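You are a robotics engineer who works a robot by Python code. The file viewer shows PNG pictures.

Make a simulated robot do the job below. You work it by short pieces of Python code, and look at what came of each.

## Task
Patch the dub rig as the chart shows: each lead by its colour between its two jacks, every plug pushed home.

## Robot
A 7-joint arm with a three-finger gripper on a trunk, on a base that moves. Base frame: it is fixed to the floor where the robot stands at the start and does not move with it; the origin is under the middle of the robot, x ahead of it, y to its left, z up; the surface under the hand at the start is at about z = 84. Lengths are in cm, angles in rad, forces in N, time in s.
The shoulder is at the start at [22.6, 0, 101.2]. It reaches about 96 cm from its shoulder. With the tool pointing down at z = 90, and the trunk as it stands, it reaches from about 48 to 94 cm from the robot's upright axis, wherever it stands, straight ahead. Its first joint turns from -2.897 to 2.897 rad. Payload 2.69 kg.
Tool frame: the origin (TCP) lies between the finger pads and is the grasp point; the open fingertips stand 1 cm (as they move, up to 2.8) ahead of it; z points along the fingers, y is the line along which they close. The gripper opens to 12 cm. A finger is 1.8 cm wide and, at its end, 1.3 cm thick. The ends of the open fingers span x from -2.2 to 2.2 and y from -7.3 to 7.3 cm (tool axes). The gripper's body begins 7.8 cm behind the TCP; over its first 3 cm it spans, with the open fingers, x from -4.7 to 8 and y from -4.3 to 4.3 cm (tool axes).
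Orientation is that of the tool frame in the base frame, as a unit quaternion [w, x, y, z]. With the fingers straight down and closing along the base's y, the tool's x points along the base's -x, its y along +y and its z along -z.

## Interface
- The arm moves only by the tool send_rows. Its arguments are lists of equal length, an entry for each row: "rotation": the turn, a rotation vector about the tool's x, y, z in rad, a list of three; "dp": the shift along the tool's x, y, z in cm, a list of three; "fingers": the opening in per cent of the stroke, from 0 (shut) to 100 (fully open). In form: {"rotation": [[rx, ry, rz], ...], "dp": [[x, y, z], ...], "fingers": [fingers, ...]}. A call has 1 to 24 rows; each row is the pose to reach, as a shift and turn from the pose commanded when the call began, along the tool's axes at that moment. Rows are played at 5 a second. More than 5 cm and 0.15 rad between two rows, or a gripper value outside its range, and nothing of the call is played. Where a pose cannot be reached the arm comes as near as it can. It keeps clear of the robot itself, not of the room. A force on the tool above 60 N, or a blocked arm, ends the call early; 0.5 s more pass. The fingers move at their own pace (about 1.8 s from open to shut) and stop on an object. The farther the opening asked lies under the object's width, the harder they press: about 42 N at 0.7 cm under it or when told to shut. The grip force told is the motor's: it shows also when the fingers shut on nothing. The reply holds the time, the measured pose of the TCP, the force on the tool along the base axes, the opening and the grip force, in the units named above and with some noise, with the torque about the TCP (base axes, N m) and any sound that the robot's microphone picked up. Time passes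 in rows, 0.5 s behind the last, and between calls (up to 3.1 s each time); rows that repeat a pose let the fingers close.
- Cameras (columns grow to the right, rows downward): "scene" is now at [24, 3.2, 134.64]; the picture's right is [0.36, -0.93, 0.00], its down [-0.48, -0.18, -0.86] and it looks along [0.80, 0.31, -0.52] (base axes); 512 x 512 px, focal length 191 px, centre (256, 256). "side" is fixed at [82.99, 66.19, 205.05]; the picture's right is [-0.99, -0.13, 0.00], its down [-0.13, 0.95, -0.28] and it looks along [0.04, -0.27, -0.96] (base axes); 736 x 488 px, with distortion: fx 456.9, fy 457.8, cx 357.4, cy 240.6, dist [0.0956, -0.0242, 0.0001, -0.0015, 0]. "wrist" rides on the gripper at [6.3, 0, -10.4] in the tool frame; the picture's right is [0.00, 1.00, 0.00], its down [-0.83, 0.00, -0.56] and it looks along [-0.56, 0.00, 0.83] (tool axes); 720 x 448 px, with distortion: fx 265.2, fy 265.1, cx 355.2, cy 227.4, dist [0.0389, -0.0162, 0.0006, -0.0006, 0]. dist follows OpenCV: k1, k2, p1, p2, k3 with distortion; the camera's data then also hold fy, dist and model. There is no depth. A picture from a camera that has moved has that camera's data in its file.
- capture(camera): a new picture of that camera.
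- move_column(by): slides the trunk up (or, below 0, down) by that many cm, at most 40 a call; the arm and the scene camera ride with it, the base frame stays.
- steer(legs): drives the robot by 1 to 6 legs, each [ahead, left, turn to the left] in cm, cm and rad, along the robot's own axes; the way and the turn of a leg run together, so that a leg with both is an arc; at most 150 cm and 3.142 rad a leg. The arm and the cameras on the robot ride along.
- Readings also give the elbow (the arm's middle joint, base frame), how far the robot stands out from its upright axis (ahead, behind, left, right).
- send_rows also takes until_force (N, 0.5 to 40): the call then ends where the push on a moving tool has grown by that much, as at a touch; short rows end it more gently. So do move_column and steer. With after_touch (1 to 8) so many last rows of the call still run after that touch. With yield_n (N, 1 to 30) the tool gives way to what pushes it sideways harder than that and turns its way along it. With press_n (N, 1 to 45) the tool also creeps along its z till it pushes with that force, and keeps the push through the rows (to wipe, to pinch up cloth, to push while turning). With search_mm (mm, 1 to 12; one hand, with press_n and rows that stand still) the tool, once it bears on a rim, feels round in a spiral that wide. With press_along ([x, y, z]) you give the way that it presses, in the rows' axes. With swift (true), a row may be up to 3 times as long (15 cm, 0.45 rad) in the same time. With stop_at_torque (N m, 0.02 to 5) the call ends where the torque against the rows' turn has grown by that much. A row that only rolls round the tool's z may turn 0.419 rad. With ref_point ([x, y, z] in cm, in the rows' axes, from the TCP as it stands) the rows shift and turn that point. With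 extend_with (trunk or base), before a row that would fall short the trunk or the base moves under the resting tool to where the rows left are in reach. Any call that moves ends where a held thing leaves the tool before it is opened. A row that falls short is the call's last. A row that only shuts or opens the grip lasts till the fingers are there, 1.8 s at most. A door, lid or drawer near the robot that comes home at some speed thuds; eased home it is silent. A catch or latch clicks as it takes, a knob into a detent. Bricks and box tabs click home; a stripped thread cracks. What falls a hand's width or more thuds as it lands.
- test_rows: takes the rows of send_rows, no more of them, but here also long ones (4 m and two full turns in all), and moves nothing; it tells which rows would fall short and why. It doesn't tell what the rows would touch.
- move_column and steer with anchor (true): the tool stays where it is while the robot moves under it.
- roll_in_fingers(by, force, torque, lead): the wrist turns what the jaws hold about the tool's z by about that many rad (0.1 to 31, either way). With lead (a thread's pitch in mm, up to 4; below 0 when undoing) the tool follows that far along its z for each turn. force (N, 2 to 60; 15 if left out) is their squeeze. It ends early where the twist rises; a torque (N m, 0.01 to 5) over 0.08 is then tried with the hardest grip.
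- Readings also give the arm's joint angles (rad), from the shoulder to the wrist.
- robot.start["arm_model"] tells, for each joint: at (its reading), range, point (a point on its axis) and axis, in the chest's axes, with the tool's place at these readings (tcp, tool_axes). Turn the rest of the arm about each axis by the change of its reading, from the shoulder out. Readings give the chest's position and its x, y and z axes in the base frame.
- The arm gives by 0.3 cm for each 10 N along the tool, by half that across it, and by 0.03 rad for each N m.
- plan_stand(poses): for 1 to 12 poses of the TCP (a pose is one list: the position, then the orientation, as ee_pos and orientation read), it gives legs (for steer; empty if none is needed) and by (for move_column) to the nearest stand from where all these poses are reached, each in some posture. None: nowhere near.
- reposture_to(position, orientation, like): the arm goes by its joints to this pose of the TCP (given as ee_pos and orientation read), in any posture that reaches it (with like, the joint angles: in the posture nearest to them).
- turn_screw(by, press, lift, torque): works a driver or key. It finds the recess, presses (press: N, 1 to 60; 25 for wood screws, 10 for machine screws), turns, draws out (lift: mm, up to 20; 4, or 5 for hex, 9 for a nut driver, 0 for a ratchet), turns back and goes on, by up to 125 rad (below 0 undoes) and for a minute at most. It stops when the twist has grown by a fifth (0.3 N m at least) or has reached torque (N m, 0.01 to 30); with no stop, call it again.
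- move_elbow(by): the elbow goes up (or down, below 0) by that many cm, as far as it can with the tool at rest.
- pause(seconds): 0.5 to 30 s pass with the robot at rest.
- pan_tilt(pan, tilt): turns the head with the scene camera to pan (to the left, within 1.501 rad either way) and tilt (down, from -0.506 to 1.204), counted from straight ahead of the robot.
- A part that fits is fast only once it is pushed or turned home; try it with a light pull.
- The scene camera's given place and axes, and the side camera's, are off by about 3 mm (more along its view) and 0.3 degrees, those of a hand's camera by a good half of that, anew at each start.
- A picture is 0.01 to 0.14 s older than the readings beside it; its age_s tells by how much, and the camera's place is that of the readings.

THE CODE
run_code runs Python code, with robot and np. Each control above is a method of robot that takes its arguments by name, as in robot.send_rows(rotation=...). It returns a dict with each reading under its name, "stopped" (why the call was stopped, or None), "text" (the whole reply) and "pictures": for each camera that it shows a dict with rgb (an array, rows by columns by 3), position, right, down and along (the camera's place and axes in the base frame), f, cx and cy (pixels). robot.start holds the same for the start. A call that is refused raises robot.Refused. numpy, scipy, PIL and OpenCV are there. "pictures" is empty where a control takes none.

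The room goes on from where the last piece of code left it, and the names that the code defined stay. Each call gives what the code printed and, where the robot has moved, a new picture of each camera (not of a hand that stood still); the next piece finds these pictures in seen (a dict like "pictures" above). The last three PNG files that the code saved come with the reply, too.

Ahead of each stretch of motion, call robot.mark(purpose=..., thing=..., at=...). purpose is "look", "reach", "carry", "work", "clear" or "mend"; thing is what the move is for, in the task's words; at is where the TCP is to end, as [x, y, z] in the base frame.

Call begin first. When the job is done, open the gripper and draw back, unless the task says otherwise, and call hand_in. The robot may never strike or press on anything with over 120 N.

Request:
begin()

```text
The code runs in /workdir/runs/start0.
time_s: 0.0
ee_pos: [53.31, -6.84, 99.98]
orientation: [0.0, 0.0, 1.0, 0.001]
wrist_force: [0.0, 0.1, -0.5]
ft_torque: [0.0, -0.01, -0.01]
width: 12.0
grasp_force: 0.0
joint angles: [1.398, 1.831, -1.005, 2.208, -1.007, 1.836, -2.178]
elbow: [31.56, -33.22, 112.27]
trunk travel left (down, up): [-58.9, 2.5]
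robot x, y, heading: [0.02, 0.1, 0.002]
stands out: [58.5, 30.6, 30.6, 40.4]
chest position: [12.6, 0.05, 101.13]
chest axes: [[1.0, 0.0, 0.0], [0.0, 1.0, 0.0], [0.0, 0.0, 1.0]]
head pan, tilt: [0.365, 0.545]
at 0 s; pictures: scene, wrist, side
```

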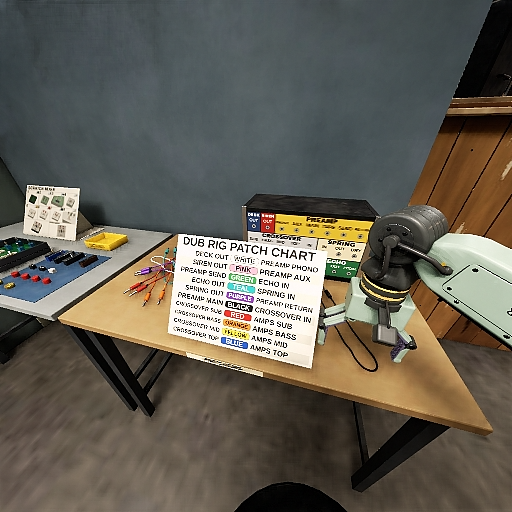

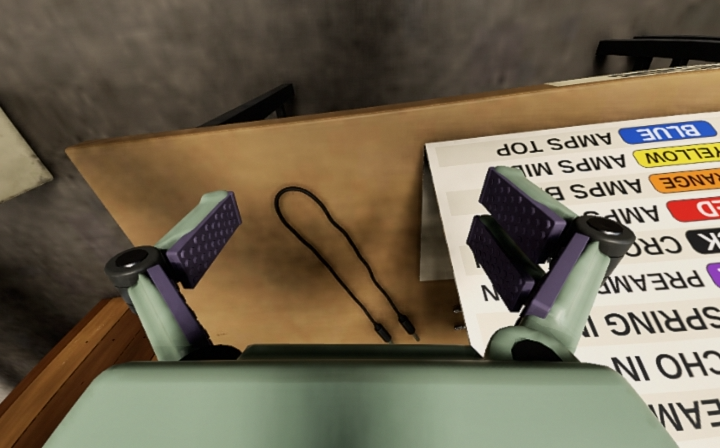

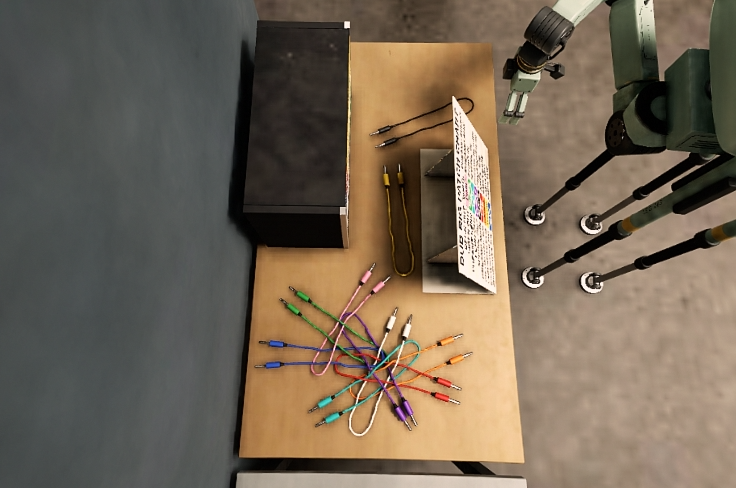

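```python
from PIL import Image
import cv2, json
st=robot.start
print(st.keys())
for k,v in st['pictures'].items():
    print(k,{a:(b if a!='rgb' else b.shape) for a,b in v.items()})
print(st['arm_model'])
def crop(img,box,s,name):
    im=Image.fromarray(img).crop(box); im=im.resize((int(im.width*s),int(im.height*s)),Image.LANCZOS); im.save(name); return name
P0=st['pictures']
crop(P0['scene']['rgb'],(150,180,400,390),4.5,'a.png')
crop(P0['side']['rgb'],(230,230,530,470),4,'b.png')
crop(P0['side']['rgb'],(230,10,560,310),3.5,'c.png')
```

```text
dict_keys(['stopped', 'text', 'time_s', 'ee_pos', 'orientation', 'wrist_force', 'ft_torque', 'width', 'grasp_force', 'joint angles', 'elbow', 'trunk travel left (down, up)', 'robot x, y, heading', 'stands out', 'chest position', 'chest axes', 'head pan, tilt', 'pictures', 'arm_model'])
scene {'position': array([ 24.  ,   3.2 , 134.64]), 'right': array([ 0.3567, -0.9342,  0.    ]), 'down': array([-0.4841, -0.1848, -0.8553]), 'along': array([ 0.799 ,  0.3051, -0.5182]), 'f': 190.8, 'cx': 256.0, 'cy': 256.0, 'age_s': 0.029, 'rgb': (512, 512, 3)}
wrist {'position': array([ 47.03,  -6.93, 110.35]), 'right': array([-5.9e-03,  1.0e+00, -7.0e-04]), 'down': array([0.8316, 0.0053, 0.5552]), 'along': array([ 0.5552,  0.0027, -0.8316]), 'f': 265.2, 'cx': 355.2, 'cy': 227.4, 'fy': 265.1, 'dist': array([ 0.0389, -0.0162,  0.0006, -0.0006,  0.    ]), 'model': 'radial', 'age_s': 0.038, 'rgb': (448, 720, 3)}
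side {'position': array([ 82.99,  66.19, 205.05]), 'right': array([-0.9909, -0.1348,  0.    ]), 'down': array([-0.1295,  0.9523, -0.2763]), 'along': array([ 0.0372, -0.2738, -0.9611]), 'f': 456.9, 'cx': 357.4, 'cy': 240.6, 'fy': 457.8, 'dist': array([ 0.0956, -0.0242,  0.0001, -0.0015,  0.    ]), 'model': 'radial', 'age_s': 0.049, 'rgb': (488, 736, 3)}
{'at': [1.39853, 1.83155, -1.00514, 2.20767, -1.0074, 1.83678, -2.17887], 'range': [[-2.86234, 2.86234], [-1.15192, 2.16421], [-2.56563, 2.56563], [0.03491, 2.56563], [-2.86234, 2.86234], [-2.00713, 2.00713], [-3.00197, 3.00197]], 'point': [[10.0, 0.0, 10.0], [10.0, 0.0, 0.0], [11.79, -10.28, 2.78], [18.82, -33.28, 11.11], [27.33, -26.26, 15.96], [40.82, -6.88, 22.39], [40.82, -6.88, 15.39]], 'axis': [[0.0, 0.0, -1.0], [-0.9852, -0.1715, 0.0], [0.1657, -0.9519, 0.2579], [-0.5653, 0.1226, 0.8157], [0.5511, 0.7919, 0.263], [-0.8208, 0.5713, 0.0], [0.0, 0.0, -1.0]], 'slides': [False, False, False, False, False, False, False], 'tcp': [40.82, -6.88, -1.15], 'tool_axes': [[-1.0, -0.0001, 0.0], [-0.0001, 1.0, 0.0], [0.0, 0.0, -1.0]]}
at 0 s; pictures: a.png, b.png, c.png
```

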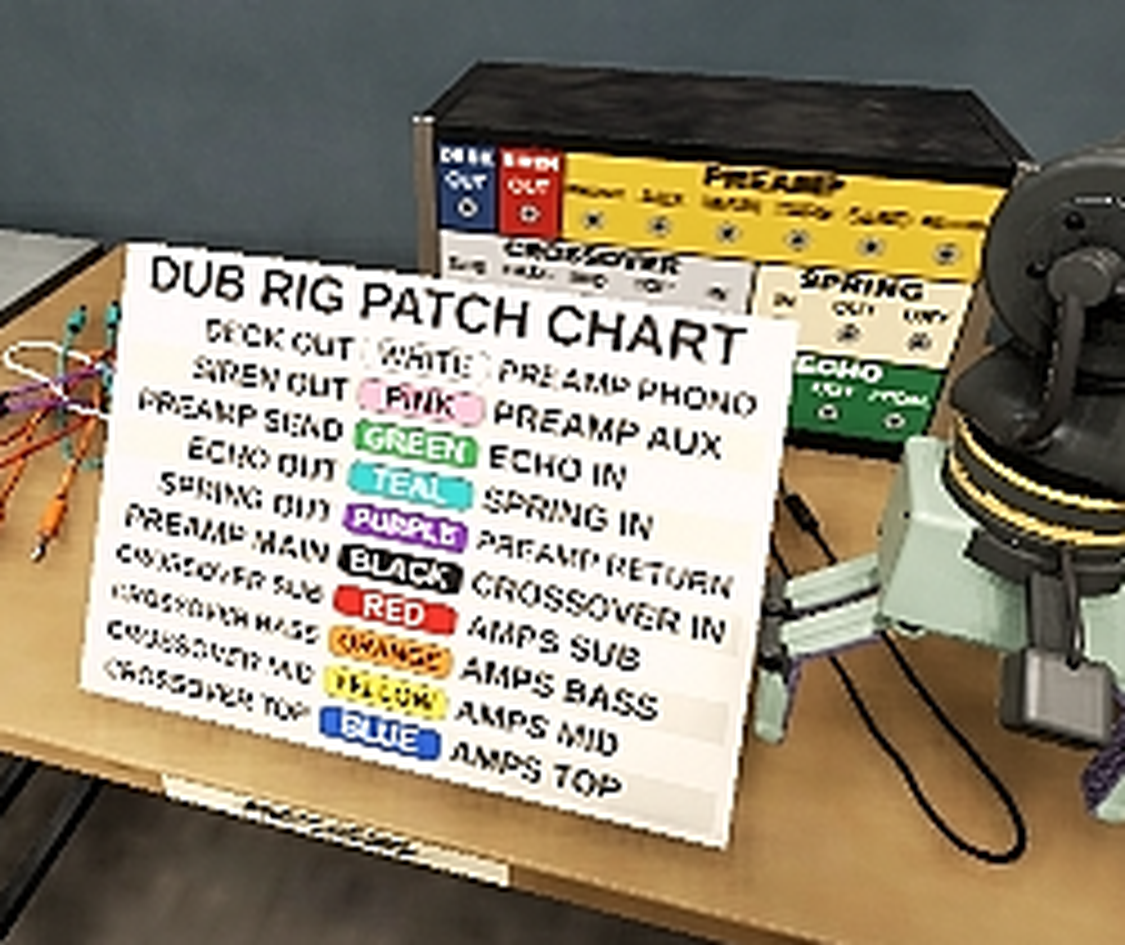

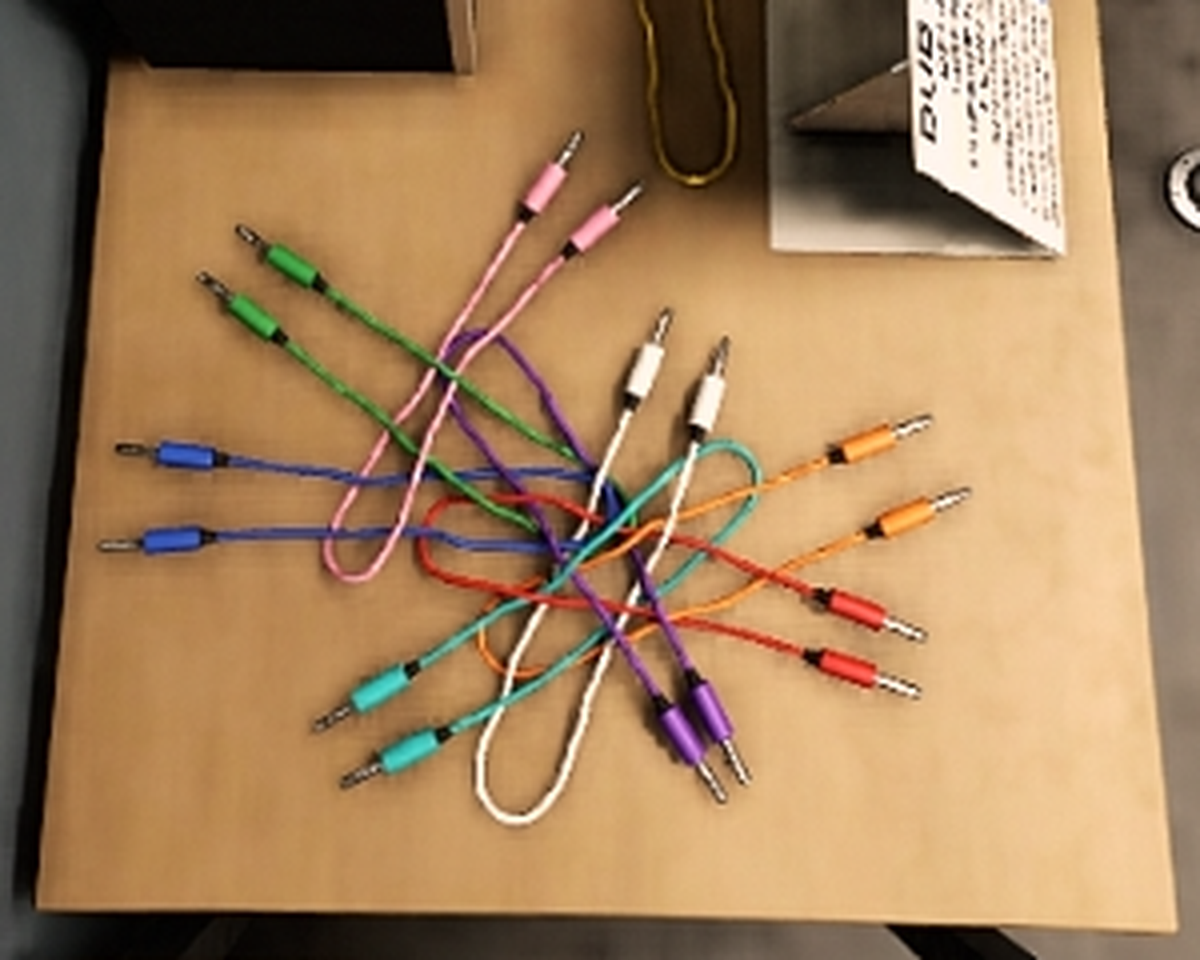

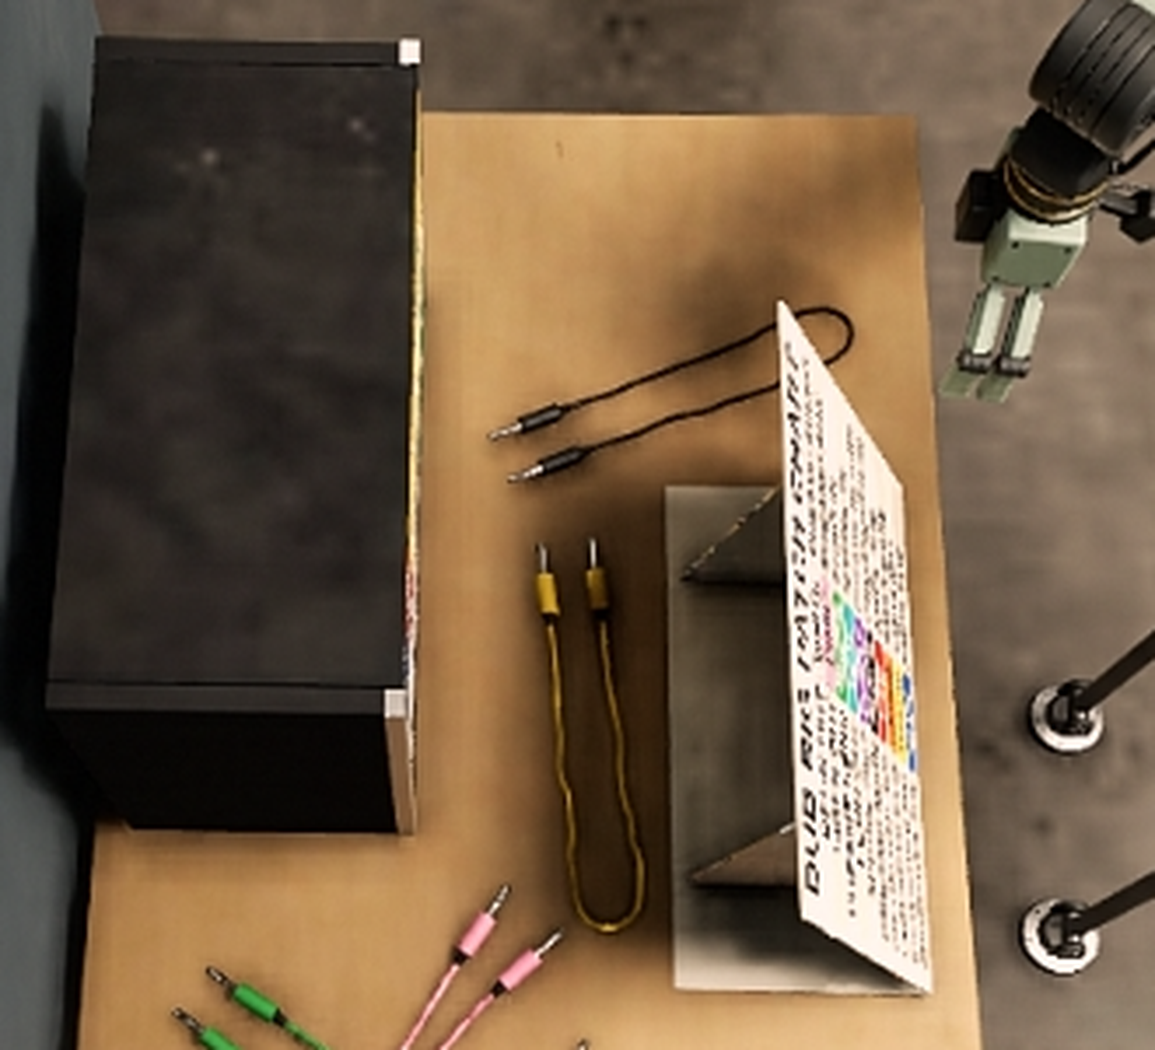

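```python
from scipy.spatial.transform import Rotation as Rot
from scipy.optimize import least_squares
np.set_printoptions(precision=2,suppress=True,linewidth=160)
def Kd(c):
    K=np.array([[c['f'],0,c['cx']],[0,c.get('fy',c['f']),c['cy']],[0,0,1.]])
    d=np.array(c['dist'],float) if 'dist' in c else np.zeros(5)
    return K,d
def Rc(c): return np.array([c['right'],c['down'],c['along']],float)  # base->cam
def ray(c,u,v):
    K,d=Kd(c)
    p=cv2.undistortPointsIter(np.array([[[u,v]]],float),K,d,None,None,(cv2.TERM_CRITERIA_COUNT|cv2.TERM_CRITERIA_EPS,50,1e-9))[0,0]
    r=Rc(c).T@np.array([p[0],p[1],1.]); return np.array(c['position'],float), r/np.linalg.norm(r)
def onz(c,u,v,z):
    o,r=ray(c,u,v); return o+r*(z-o[2])/r[2]
def onplane(c,u,v,p0,n):
    o,r=ray(c,u,v); return o+r*np.dot(np.array(p0)-o,n)/np.dot(r,n)
def proj(c,P):
    P=np.atleast_2d(np.array(P,float)); K,d=Kd(c)
    q=(P-np.array(c['position']))@Rc(c).T
    uv,_=cv2.projectPoints(q,np.zeros(3),np.zeros(3),K,d); uv=uv[:,0]
    return uv if len(uv)>1 else uv[0]
def tri(obs):
    A=np.zeros((3,3));b=np.zeros(3);L=[]
    for c,u,v in obs:
        o,r=ray(c,u,v);M=np.eye(3)-np.outer(r,r);A+=M;b+=M@o;L.append((o,M))
    p=np.linalg.solve(A,b); return p,[round(float(np.linalg.norm(M@(p-o))),2) for o,M in L]
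S=P0['side'];C=P0['scene'];W=P0['wrist']
def cs(x,y): return (230+x/3.5-0.5,10+y/3.5-0.5)
def bs(x,y): return (230+x/4-0.5,230+y/4-0.5)
def ac(x,y): return (150+x/4.5-0.5,180+y/4.5-0.5)
print('table corners')
for uv in [(492,43),(524,462),(240,457),(352,42)]: print(onz(S,*uv,84))
print('table corner right front tri',tri([(S,*cs(917,116)),(C,492,431),(W,66,150)]))
print('rig top front left',tri([(S,*cs(404,690)),(C,*ac(415,119))]))
print('rig top front right',tri([(S,*cs(420,40)),(C,*ac(1035,167))]))
print('rig top back left',tri([(S,*cs(48,706)),(C,*ac(478,62))]))
print('rig bottom front left',onz(S,*cs(414,833),84))
print('chart TL',tri([(S,*cs(803,918)),(C,*ac(127,243))]))
print('chart TR',tri([(S,*cs(780,301)),(C,*ac(798,322))]))
print('chart BL',tri([(S,*cs(931,992)),(C,*ac(81,688))]))
print('chart BR',tri([(S,*cs(902,487)),(C,*ac(727,847)),(W,425,144)]))
print('stand',onz(S,*cs(666,488),84.3),onz(S,*cs(675,988),84.3))
print('black loop',tri([(S,*cs(852,325)),(C,*ac(1005,860)),(W,291,187)]))
```

```text
table corners
[ 55.18 -36.27  84.  ]
[41.36 80.15 84.  ]
[108.06  88.31  84.  ]
[ 97.88 -31.24  84.  ]
table corner right front tri (array([ 55.5 , -36.67,  83.3 ]), [0.37, 0.33, 0.67])
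rig top front left (array([ 89.86,  33.57, 113.42]), [0.62, 0.62])
rig top front right (array([ 95.68, -13.43, 113.01]), [0.06, 0.06])
rig top back left (array([111.44,  36.77, 112.98]), [0.04, 0.04])
rig bottom front left [90.02 34.01 84.  ]
chart TL (array([ 64.49,  43.39, 110.93]), [0.23, 0.23])
chart TR (array([ 69.42,   1.46, 110.74]), [0.05, 0.05])
chart BL (array([49.57, 41.38, 84.96]), [0.25, 0.25])
chart BR (array([54.36, -0.31, 84.8 ]), [0.02, 0.11, 0.13])
stand [73.43  1.97 84.3 ] [68.65 43.46 84.3 ]
black loop (array([ 59.29, -14.52,  84.61]), [0.34, 0.59, 0.84])
at 0 s; pictures: none, as the robot has not moved
```

```python
import time
def avg(cam,n=6):
    ims=[]
    for i in range(n):
        r=robot.capture(camera=cam); c=r['pictures'][cam]; ims.append(c['rgb'].astype(float))
    c=dict(c); c['rgb']=np.clip(np.mean(ims,0),0,255).round().astype(np.uint8); return c
t=time.time()
S0=avg('side');C0=avg('scene');W0=avg('wrist')
print(time.time()-t)
crop(S0['rgb'],(480,0,736,190),5,'a.png')
crop(C0['rgb'],(300,190,512,380),5.5,'b.png')
crop(W0['rgb'],(60,130,660,400),2.2,'c.png')
r=robot.capture(camera='side'); print(r['text'])
```

```text
10.32611608505249
taken
at 0 s; pictures: a.png, b.png, c.png
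```

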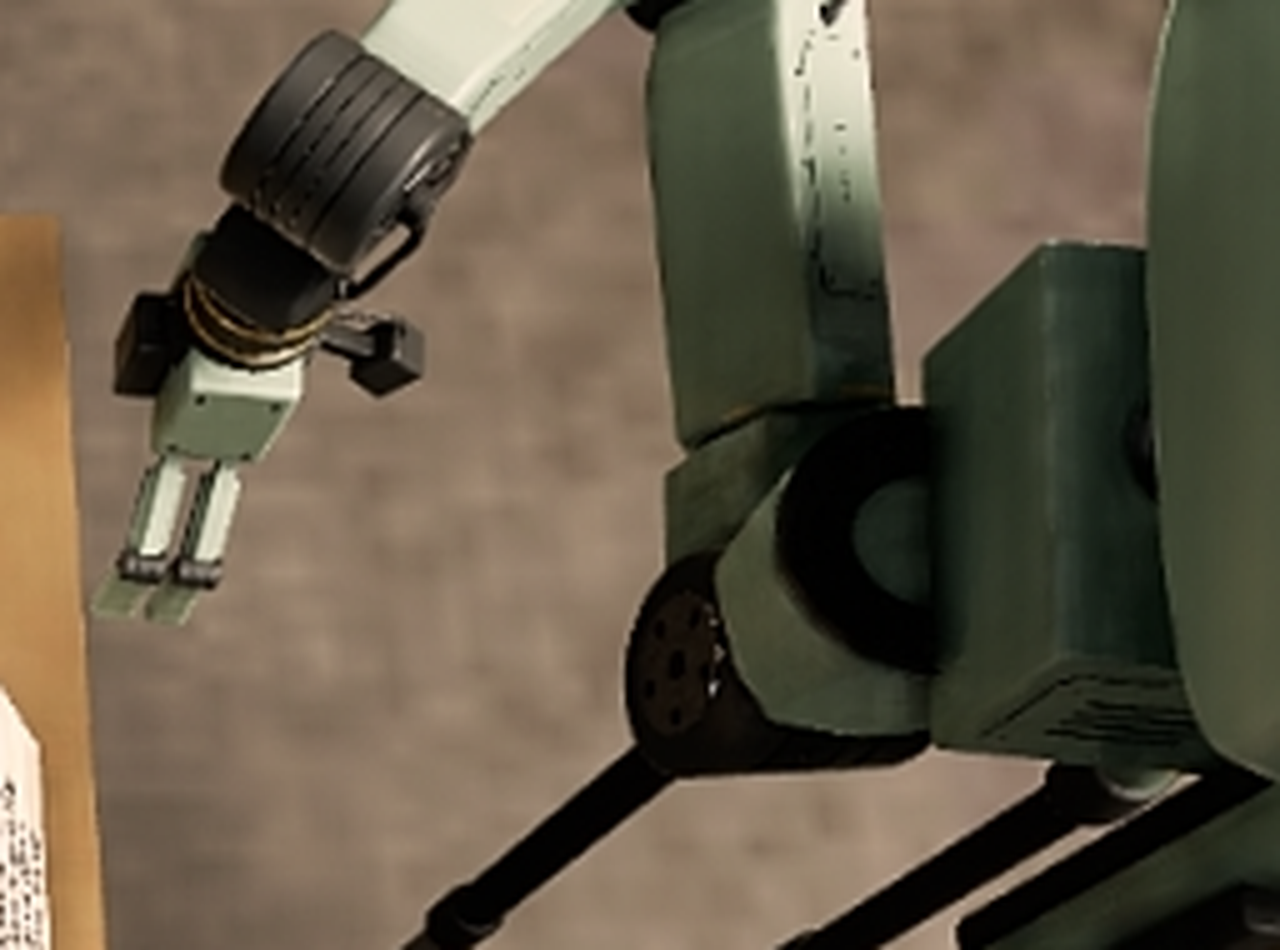

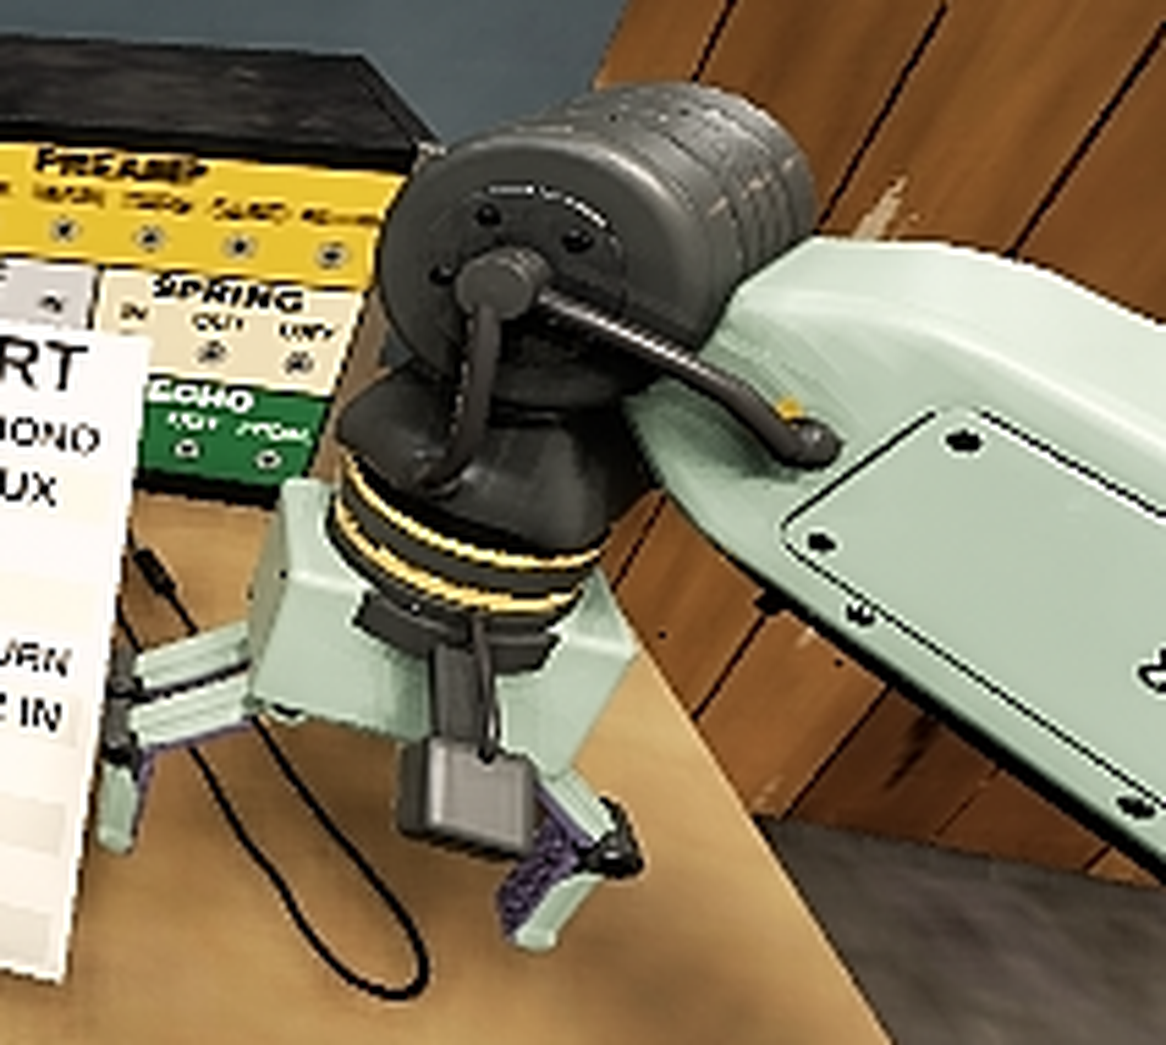

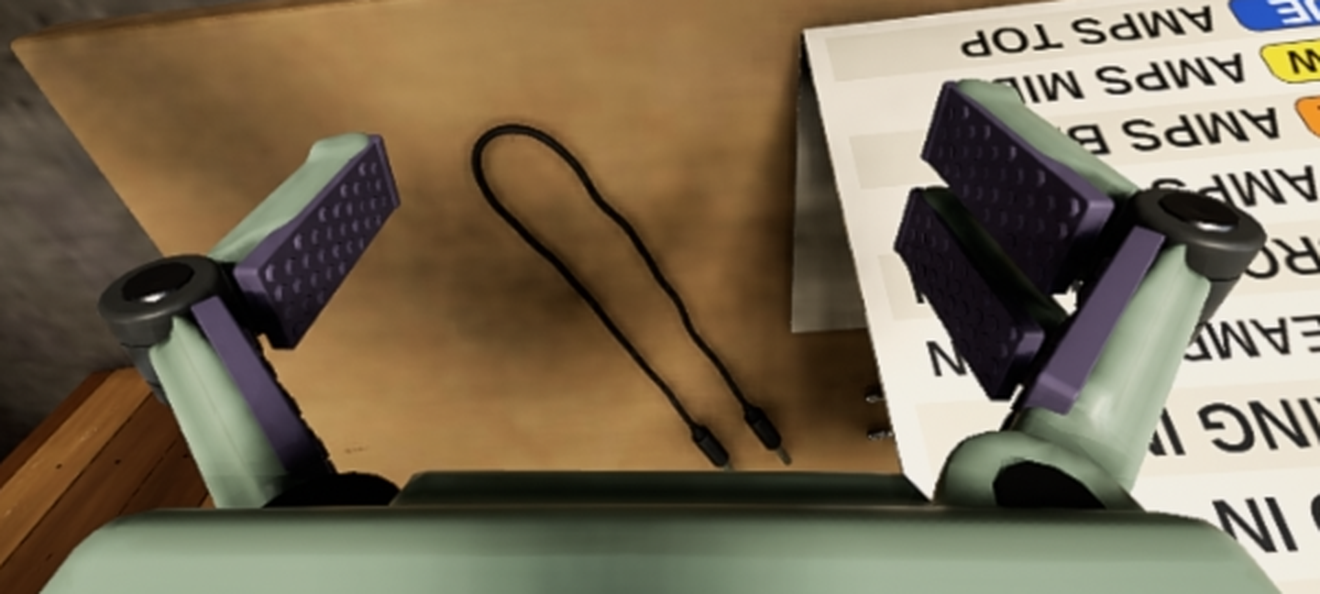

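```python
from PIL import ImageDraw
def q2R(q): return Rot.from_quat([q[1],q[2],q[3],q[0]]).as_matrix()
def R2q(R): q=Rot.from_matrix(R).as_quat(); return [q[3],q[0],q[1],q[2]]
p0=np.array(st['ee_pos']);R0=q2R(st['orientation'])
def boxedges(lo,hi):
    c=np.array([[x,y,z] for x in (lo[0],hi[0]) for y in (lo[1],hi[1]) for z in (lo[2],hi[2])],float)
    return [(c[i],c[j]) for i in range(8) for j in range(i+1,8) if bin(i^j).count('1')==1]
def view(c,box,s,name,segs=(),pts=(),gain=1.0,gamma=1.0):
    a=c['rgb'].astype(float)
    a=np.clip(255*(a*gain/255)**gamma,0,255).astype(np.uint8)
    im=Image.fromarray(a).crop(box); im=im.resize((int(im.width*s),int(im.height*s)),Image.BICUBIC); d=ImageDraw.Draw(im)
    f=lambda P:tuple((proj(c,P)+0.5-np.array(box[:2]))*s)
    for sg in segs:
        d.line([f(np.array(sg[0])+(np.array(sg[1])-np.array(sg[0]))*k/6) for k in range(7)],fill=sg[2] if len(sg)>2 else (255,0,0),width=1)
    for p in pts:
        x,y=f(p[0]); col=p[2] if len(p)>2 else (255,0,0); d.line([x-5,y,x+5,y],fill=col); d.line([x,y-5,x,y+5],fill=col)
        if len(p)>1 and p[1]: d.text((x+5,y+3),str(p[1]),fill=col)
    im.save(name)
T=lambda v:p0+R0@np.array(v)
segs=[(T(a),T(b),(255,0,0)) for a,b in boxedges((-4.7,-2,-12.5),(-2,2,-8.3))]+[(T(a),T(b),(0,255,255)) for a,b in boxedges((-2.3,-4.8,-12.5),(2.3,4.8,-7.8))]+[(T(a),T(b),(255,255,0)) for a,b in boxedges((-2.2,6,-3),(2.2,7.3,1))]
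segs+=[(T((0,0,0)),T((0,0,-23.5)),(0,255,0))]
view(S0,(490,0,590,130),9,'a.png',segs,gamma=0.6)
view(C0,(300,190,512,380),5.5,'b.png',segs)
view(S0,(290,290,480,440),7,'c.png')
# pads in the wrist picture
Wt=dict(W0); Wt.update(position=np.array([6.3,0,-10.4]),right=R0.T@W0['right'],down=R0.T@W0['down'],along=R0.T@W0['along'])
print(R0.T@(W0['position']-p0),Wt['right'],Wt['down'],Wt['along'])
wc=lambda x,y:(60+x/2.2-.5,130+y/2.2-.5)
for n,uv,y in [('thumb tip a',wc(382,137),-6),('thumb tip b',wc(399,203),-6),('thumb root a',wc(258,268),-6),('thumb root b',wc(294,345),-6),('f1 tip a',wc(944,85),6),('f1 tip b',wc(922,156),6),('f2 tip a',wc(911,190),6),('f2 tip b',wc(895,246),6),('f1 root a',wc(1090,207),6),('f2 root b',wc(992,398),6)]:
    print(n,onplane(Wt,*uv,(0,y,0),np.array([0,1,0.])))
```

```text
[  6.28  -0.07 -10.37] [0.01 1.   0.  ] [-0.83  0.01 -0.56] [-0.56  0.    0.83]
thumb tip a [ 0.42 -6.    1.5 ]
thumb tip b [-1.29 -6.    1.43]
thumb root a [ 0.56 -6.   -3.31]
thumb root b [-1.11 -6.   -3.31]
f1 tip a [1.87 6.   1.11]
f1 tip b [0.22 6.   1.13]
f2 tip a [-0.67  6.    1.17]
f2 tip b [-2.26  6.    1.14]
f1 root a [ 1.95  6.   -3.6 ]
f2 root b [-2.05  6.   -3.56]
at 0 s; pictures: a.png, b.png, c.png
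```

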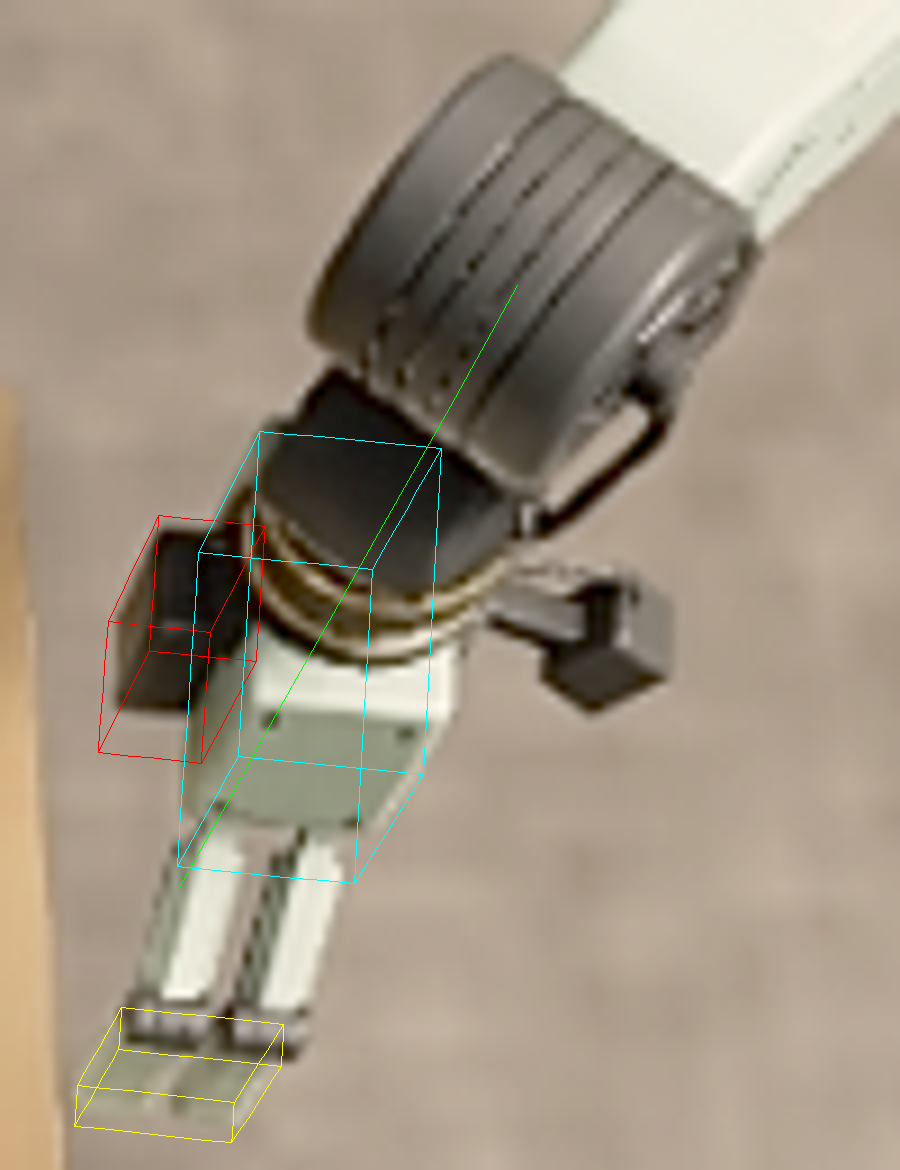

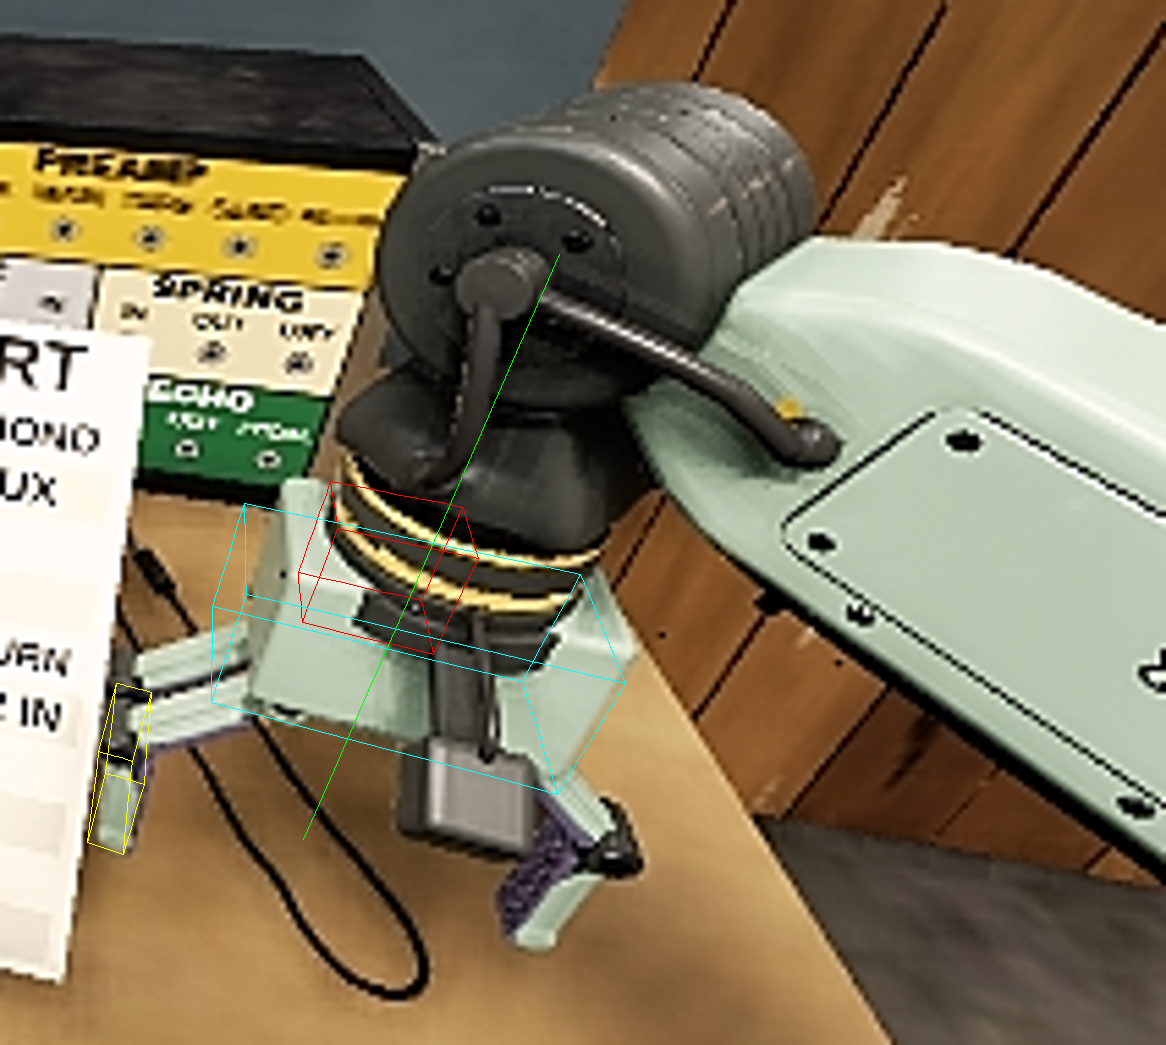

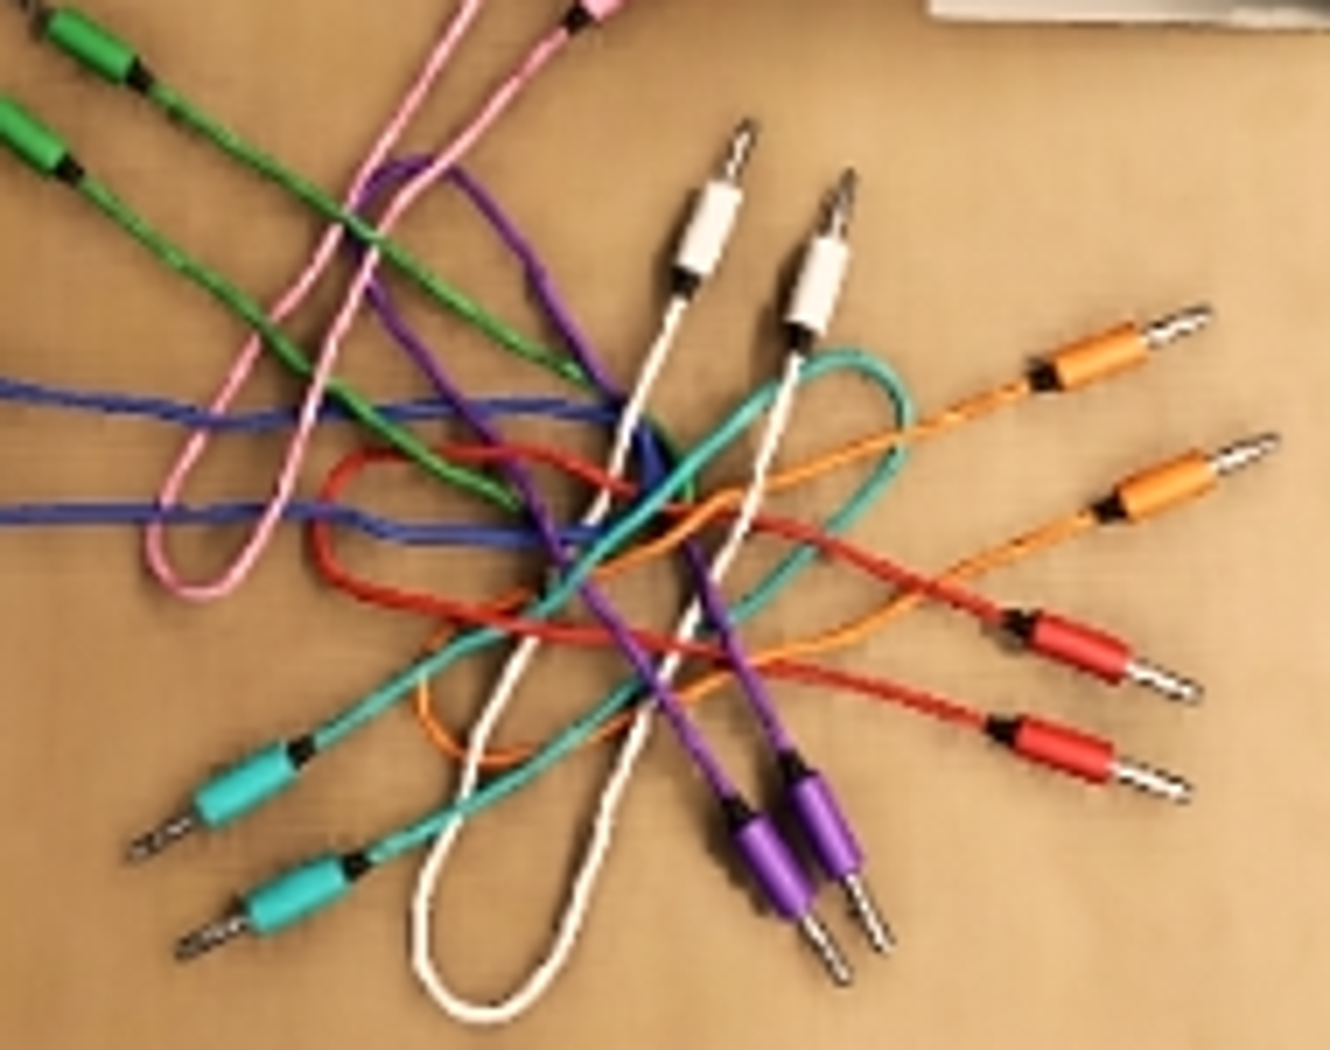

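```python
AM=st['arm_model']; Q0=np.array(AM['at']); QL=np.array(AM['range']); AP=np.array(AM['point']); AA=np.array(AM['axis']); AA/=np.linalg.norm(AA,axis=1)[:,None]
TCP0=np.array(AM['tcp']); TR0=np.array(AM['tool_axes']).T
def rod(a,t):
    K=np.array([[0,-a[2],a[1]],[a[2],0,-a[0]],[-a[1],a[0],0]]); return np.eye(3)+np.sin(t)*K+(1-np.cos(t))*K@K
def fk(q,cp=np.zeros(3),cR=np.eye(3)):
    R=cR.copy();t=np.array(cp,float);pts=[];axs=[];Ts=[]
    for i in range(7):
        pts.append(R@AP[i]+t);axs.append(R@AA[i])
        Ri=rod(AA[i],q[i]-Q0[i]); t=t+R@(AP[i]-Ri@AP[i]); R=R@Ri; Ts.append((R,t))
    return R@TCP0+t,R@TR0,np.array(pts),np.array(axs),Ts
p,R,pts,axs,_=fk(np.zeros(7));print(p,'\n',R,'\n',pts,'\n',axs)
# table frame from the rig's and table's edges
a=onz(S0,492,43,84);b=onz(S0,524,462,84);print('table yaw',np.arctan2(-(b-a)[0],(b-a)[1]))
YAW=0.119
Rz=lambda t:rod([0,0,1],t)
RT=Rz(YAW)
toT=lambda P:np.array(P,float)@RT
toB=lambda P:np.array(P,float)@RT.T
for n,P in dict(tabFR=a,tabFL=b,tabBL=onz(S0,240,457,84),rigTL=[89.86,33.57,113.42],rigTR=[95.68,-13.43,113.01],rigBL=[90.02,34.01,84],chTL=[64.49,43.39,110.93],chTR=[69.42,1.46,110.74],chBL=[49.57,41.38,84.96],stand=[73.43,1.97,84.3]).items(): print(n,toT(P))
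# plugs: tip, relief end (b.png of first crop)
PL={'pink1':(580,132,524,218),'pink2':(641,184,567,255),'green1':(238,228,326,290),'green2':(198,274,284,342),'blue1':(117,449,228,460),'blue2':(99,546,214,536),
'white1':(668,310,630,408),'white2':(726,337,696,440),'orange1':(932,417,830,459),'orange2':(970,491,866,533),'red1':(926,637,815,594),'red2':(920,693,806,655),
'purple1':(747,784,690,672),'purple2':(724,801,660,697),'teal1':(314,728,419,665),'teal2':(342,785,450,731)}
for k,(x1,y1,x2,y2) in PL.items():
    A=toT(onz(S0,*bs(x1,y1),84.7));B=toT(onz(S0,*bs(x2,y2),84.7));d=A-B
    print(k,A,B,round(np.linalg.norm(d),2),round(np.degrees(np.arctan2(d[1],d[0]))))
for k,(x1,y1,x2,y2) in {'black1':(489,437,570,407),'black2':(509,481,590,451),'yellow1':(542,545,551,625),'yellow2':(592,538,602,620)}.items():
    A=toT(onz(S0,*cs(x1,y1),84.7));B=toT(onz(S0,*cs(x2,y2),84.7));d=A-B
    print(k,A,B,round(np.linalg.norm(d),2),round(np.degrees(np.arctan2(d[1],d[0]))))
for n,xy in dict(t1=(467,208),t2=(529,213),t3=(593,219),t4=(658,225),t5=(727,232),t6=(797,239),t7=(871,246),t8=(947,254),m7=(850,333),m8=(919,343),b7=(828,413),b8=(896,421)).items():
    print(n,toT(onplane(C0,*ac(*xy),toB([93.4,0,0]),RT[:,0])))
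for uv in [(535,213),(591,224),(533,277),(591,282)]: print(onz(S0,*uv,0),onz(S0,*uv,25))
```

```text
[ 10.02  -0.01 -95.54] 
 [[-1. -0.  0.]
 [-0.  1. -0.]
 [-0. -0. -1.]] 
 [[ 10.     0.    10.  ]
 [ 10.     0.     0.  ]
 [ 10.     0.   -10.8 ]
 [ 13.53  -0.   -36.  ]
 [ 10.01  -0.01 -47.53]
 [ 10.02  -0.01 -72.  ]
 [ 10.02  -0.01 -79.  ]] 
 [[ 0.  0. -1.]
 [ 0. -1.  0.]
 [ 0. -0. -1.]
 [ 0. -1.  0.]
 [ 0. -0. -1.]
 [ 0. -1.  0.]
 [ 0. -0. -1.]]
table yaw 0.11814266667550212
tabFR [ 50.48 -42.56  84.  ]
tabFL [50.58 74.67 84.  ]
tabBL [117.78  74.86  84.  ]
rigTL [ 93.21  22.66 113.42]
rigTR [ 93.41 -24.69 113.01]
rigBL [93.42 23.08 84.  ]
chTL [ 69.19  35.43 110.93]
chTR [ 69.1   -6.79 110.74]
chBL [54.13 35.2  84.96]
stand [73.14 -6.76 84.3 ]
pink1 [86.09 27.34 84.7 ] [89.79 33.27 84.7 ] 6.99 -122
pink2 [81.99 30.84 84.7 ] [86.91 35.7  84.7 ] 6.91 -135
green1 [108.76  34.22  84.7 ] [102.75  38.25  84.7 ] 7.24 -34
green2 [111.2  37.3  84.7] [105.32  41.66  84.7 ] 7.32 -37
blue1 [115.56  48.51  84.7 ] [108.47  49.13  84.7 ] 7.12 -5
blue2 [116.18  54.4   84.7 ] [109.04  53.76  84.7 ] 7.17 5
white1 [80.26 39.2  84.7 ] [82.77 45.53 84.7 ] 6.81 -112
white2 [76.49 40.88 84.7 ] [78.54 47.45 84.7 ] 6.88 -107
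orange1 [63.39 45.69 84.7 ] [70.01 48.45 84.7 ] 7.17 -157
orange2 [61.26 50.2  84.7 ] [67.93 52.91 84.7 ] 7.2 -158
red1 [64.51 58.96 84.7 ] [71.26 56.62 84.7 ] 7.14 161
red2 [65.07 62.18 84.7 ] [71.95 60.19 84.7 ] 7.17 164
purple1 [75.79 67.53 84.7 ] [79.13 61.32 84.7 ] 7.05 118
purple2 [77.2 68.5 84.7] [81.   62.79 84.7 ] 6.86 124
teal1 [102.16  64.84  84.7 ] [95.88 61.2  84.7 ] 7.27 30
teal2 [100.3   67.99  84.7 ] [93.85 64.92 84.7 ] 7.14 25
black1 [ 87.87 -11.01  84.7 ] [ 81.11 -13.88  84.7 ] 7.35 23
black2 [86.18 -7.01 84.7 ] [79.46 -9.84 84.7 ] 7.29 23
yellow1 [83.44 -1.31 84.7 ] [82.71  5.7  84.7 ] 7.05 -84
yellow2 [79.34 -1.99 84.7 ] [78.58  5.21 84.7 ] 7.24 -84
t1 [ 93.4   18.81 105.43]
t2 [ 93.4   13.19 105.52]
t3 [ 93.4    7.58 105.53]
t4 [ 93.4    2.05 105.55]
t5 [ 93.4   -3.64 105.52]
t6 [ 93.4   -9.22 105.49]
t7 [ 93.4  -14.93 105.5 ]
t8 [ 93.4  -20.61 105.44]
m7 [ 93.4  -15.04  97.37]
m8 [ 93.4  -20.58  97.18]
b7 [ 93.4  -14.94  88.93]
b8 [ 93.4  -20.67  89.06]
[ 10.13 -16.79   0.  ] [19.02 -6.67 25.  ]
[-15.03 -14.68   0.  ] [-3.08 -4.82 25.  ]
[10.12 13.98  0.  ] [19.01 20.35 25.  ]
[-14.91  12.71   0.  ] [-2.97 19.23 25.  ]
at 0 s; pictures: none, as the robot has not moved
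```

```python
Ry=lambda t:rod([0,1,0],t); Rx=lambda t:rod([1,0,0],t)
E0=np.array([3.53,0,-36.]);W0l=np.array([0,0,-72.]);LT=23.54;TRz=np.diag([-1.,1,-1])
def wl(q4): return E0+Ry(-q4)@(W0l-E0)
_q4=np.linspace(0.2,2.566,400);_d=np.array([np.linalg.norm(wl(x)) for x in _q4])
def wrap(a): return (a+np.pi)%(2*np.pi)-np.pi
def ik_sw(p,R,sh,hd,sw):
    # all in one frame; sh shoulder position, hd heading; sw swivel: 0 elbow up, >0 elbow to the left
    W=p-LT*R[:,2];d=W-sh;L=np.linalg.norm(d)
    if L>_d.max() or L<_d.min(): return []
    q4=np.interp(-L,-_d,_q4);w=wl(q4);a=w/np.linalg.norm(w);b=E0-a*(E0@a);b/=np.linalg.norm(b)
    A=d/L;up=np.array([0,0,1.])-A*A[2];up/=np.linalg.norm(up);left=np.cross(up,A);B=np.cos(sw)*up+np.sin(sw)*left
    Rs=np.array([A,B,np.cross(A,B)]).T@np.array([a,b,np.cross(a,b)])
    M=Rz(-hd)@Rs
    def zyz(M):
        t=np.arccos(np.clip(M[2,2],-1,1));f=np.arctan2(M[1,2],M[0,2]);s=np.arctan2(M[2,1],-M[2,0])
        return [(-f,-t,-s),(wrap(-f+np.pi),t,wrap(-s+np.pi))]
    N=(Rs@Ry(-q4)).T@R@TRz
    out=[]
    for s1 in zyz(M):
        for s2 in zyz(N):
            q=np.array([*s1,q4,*s2]); out.append(q)
    return out
def lim(q): return min((q-QL[:,0]).min(),(QL[:,1]-q).min())
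def armpts(q,sh,hd):
    Rs=Rz(hd)@Rz(-q[0])@Ry(-q[1])@Rz(-q[2]);E=sh+Rs@E0;W=sh+Rs@wl(q[3]);Rf=Rs@Ry(-q[3]);R=Rf@Rz(-q[4])@Ry(-q[5])@Rz(-q[6])@TRz
    return E,W,R,W+LT*R[:,2]
# obstacles in table frame
def d_box(P,lo,hi): return np.linalg.norm(np.maximum(np.maximum(np.array(lo)-P,P-np.array(hi)),0),axis=-1)
def d_chart(P):
    a=np.array([54.1,84.5]);b=np.array([69.3,111.]);q=P[...,[0,2]];t=np.clip((q-a)@(b-a)/((b-a)@(b-a)),0,1)
    d2=np.linalg.norm(q-(a+t[...,None]*(b-a)),axis=-1);dv=np.maximum(np.maximum(-6.9-P[...,1],P[...,1]-35.5),0)
    return np.hypot(d2,dv)
def d_env(P): return np.minimum.reduce([d_chart(P),d_box(P,(93.2,-24.8,84),(116,23,113.3)),d_box(P,(50.5,-42.6,80),(118,200,84)),118-P[...,0]])
tt=np.linspace(0,1,15)[:,None]
def clear_arm(q,sh,hd):
    E,W,R,p=armpts(q,sh,hd)
    return min((d_env(sh+tt*(E-sh))-6).min(),(d_env(E+tt*(W-E))-(6-1.3*np.minimum(tt[:,0]*2,1))).min(),d_env(W[None])[0]-5.5)
def toolR(yaw,tilt,roll=0):
    # table frame; plug points along yaw, fingers lean toward it by tilt; roll>0 leans the wrist to the plug's left
    return Rz(yaw)@Rx(-roll)@Ry(-tilt)@np.diag([-1.,1,-1])
ZB=2.0
def pose_plug(center,yaw,tilt,roll=0):
    R=toolR(yaw,tilt,roll);return np.array(center)-ZB*R[:,2],R
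print(toolR(0,0.2,0.2))
def options(p,R,stand,side,zs=103.6):
    u,v,hd=stand;sh=np.array([u+22.6*np.cos(hd),v+22.6*np.sin(hd),zs]);o=[]
    for sw in side*np.radians(np.arange(0,125,5)):
        for q in ik_sw(p,R,sh,hd,sw):
            if q[1]>0 and q[5]>0 and min((q-QL[:,0])[:6].min(),(QL[:,1]-q)[:6].min())>0.02: o.append((round(np.degrees(sw)),clear_arm(q,sh,hd),q))
    return o
# check against the start
sh=toT([22.6,0.1,101.13]);
print([q for sw in np.radians(np.arange(-180,180,0.5)) for q in ik_sw(toT(p0),RT.T@R0,sh,-YAW,sw) if np.abs(q-Q0).max()<0.012])
JV=18.8-5.63*np.arange(8);JZ=dict(t=105.5,m=97.3,b=89.0)
th=np.radians(12)
for stand,side in [((22,50,0),1),((25,45,-0.3),1),((28,40,0),1),((28,30,0),1),((28,20,0),1),((28,10,0),1),((22,-15,0),-1),((28,-5,0),-1),((28,5,0),-1)]:
    print(stand,side)
    s=''
    for nm,c,yaw in [('b1',(88,JV[0],89),0),('b4',(88,JV[3],89),0),('b7',(88,JV[6],89),0),('m7',(88,JV[6],97.3),0),('t8',(90,JV[7],105.5),0),('yel',(83,3.5,84.7),-1.47),('blk',(83,-13,84.7),.4),('grn',(104,37,84.7),-.6),('blue',(110,54,84.7),0),('teal',(96,65,84.7),.5),('org',(68,48,84.7),-2.74),('red',(70,57,84.7),2.8),('pur',(79,63,84.7),2.1)]:
        o=options(*pose_plug(c,yaw,th),stand,side)
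        g=[x[0] for x in o if x[1]>2]
        s+=f" {nm}:"+(f"{max(x[1] for x in o):.0f}[{min(g,key=abs) if g else ''},{max(g,key=abs) if g else ''}]" if o else '-')
    print(s)
```

```text
[[-0.98  0.    0.2 ]
 [-0.04  0.98 -0.19]
 [-0.19 -0.2  -0.96]]
[array([ 1.4 ,  1.82, -1.  ,  2.21, -1.01,  1.85, -2.17]), array([ 1.4 ,  1.83, -1.  ,  2.21, -1.01,  1.84, -2.18]), array([ 1.41,  1.83, -1.  ,  2.21, -1.  ,  1.83, -2.18]), array([ 1.41,  1.84, -1.01,  2.21, -1.  ,  1.83, -2.19])]
(22, 50, 0) 1
 b1:5[60,110] b4:1[,] b7:- m7:- t8:- yel:5[50,120] blk:- grn:11[50,120] blue:8[45,120] teal:14[55,120] org:10[60,110] red:14[60,100] pur:14[60,95]
(25, 45, -0.3) 1
 b1:5[60,105] b4:-1[,] b7:1[,] m7:1[,] t8:- yel:2[,] blk:1[,] grn:9[55,120] blue:8[45,120] teal:10[55,120] org:10[60,105] red:10[60,95] pur:10[60,100]
(28, 40, 0) 1
 b1:5[65,105] b4:-2[,] b7:-1[,] m7:-1[,] t8:- yel:1[,] blk:-1[,] grn:7[55,120] blue:7[50,120] teal:7[55,120] org:- red:7[60,95] pur:7[60,95]
(28, 30, 0) 1
 b1:3[65,75] b4:-2[,] b7:-3[,] m7:-3[,] t8:-1[,] yel:-2[,] blk:-3[,] grn:5[55,100] blue:4[45,105] teal:7[55,120] org:7[60,100] red:7[60,95] pur:7[60,100]
(28, 20, 0) 1
 b1:3[65,65] b4:-2[,] b7:-3[,] m7:-2[,] t8:-2[,] yel:0[,] blk:-4[,] grn:4[55,75] blue:1[,] teal:7[45,115] org:7[60,100] red:7[60,95] pur:7[55,105]
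(28, 10, 0) 1
 b1:2[,] b4:1[,] b7:-3[,] m7:-2[,] t8:-2[,] yel:2[,] blk:-3[,] grn:3[50,55] blue:-5[,] teal:3[30,85] org:7[60,100] red:7[55,100] pur:7[50,115]
(22, -15, 0) -1
 b1:4[-60,-105] b4:5[-60,-110] b7:5[-65,-115] m7:8[-70,-105] t8:14[-75,-105] yel:5[-60,-95] blk:7[-60,-115] grn:- blue:- teal:- org:-4[,] red:- pur:-
(28, -5, 0) -1
 b1:-0[,] b4:5[-65,-105] b7:5[-65,-115] m7:7[-70,-110] t8:7[-75,-105] yel:4[-60,-80] blk:7[-60,-115] grn:-4[,] blue:- teal:- org:-1[,] red:0[,] pur:-5[,]
(28, 5, 0) -1
 b1:-1[,] b4:3[-65,-95] b7:5[-65,-120] m7:7[-70,-115] t8:7[-75,-110] yel:3[-60,-60] blk:7[-60,-115] grn:-4[,] blue:- teal:-5[,] org:-3[,] red:-2[,] pur:-2[,]
at 0 s; pictures: none, as the robot has not moved
```

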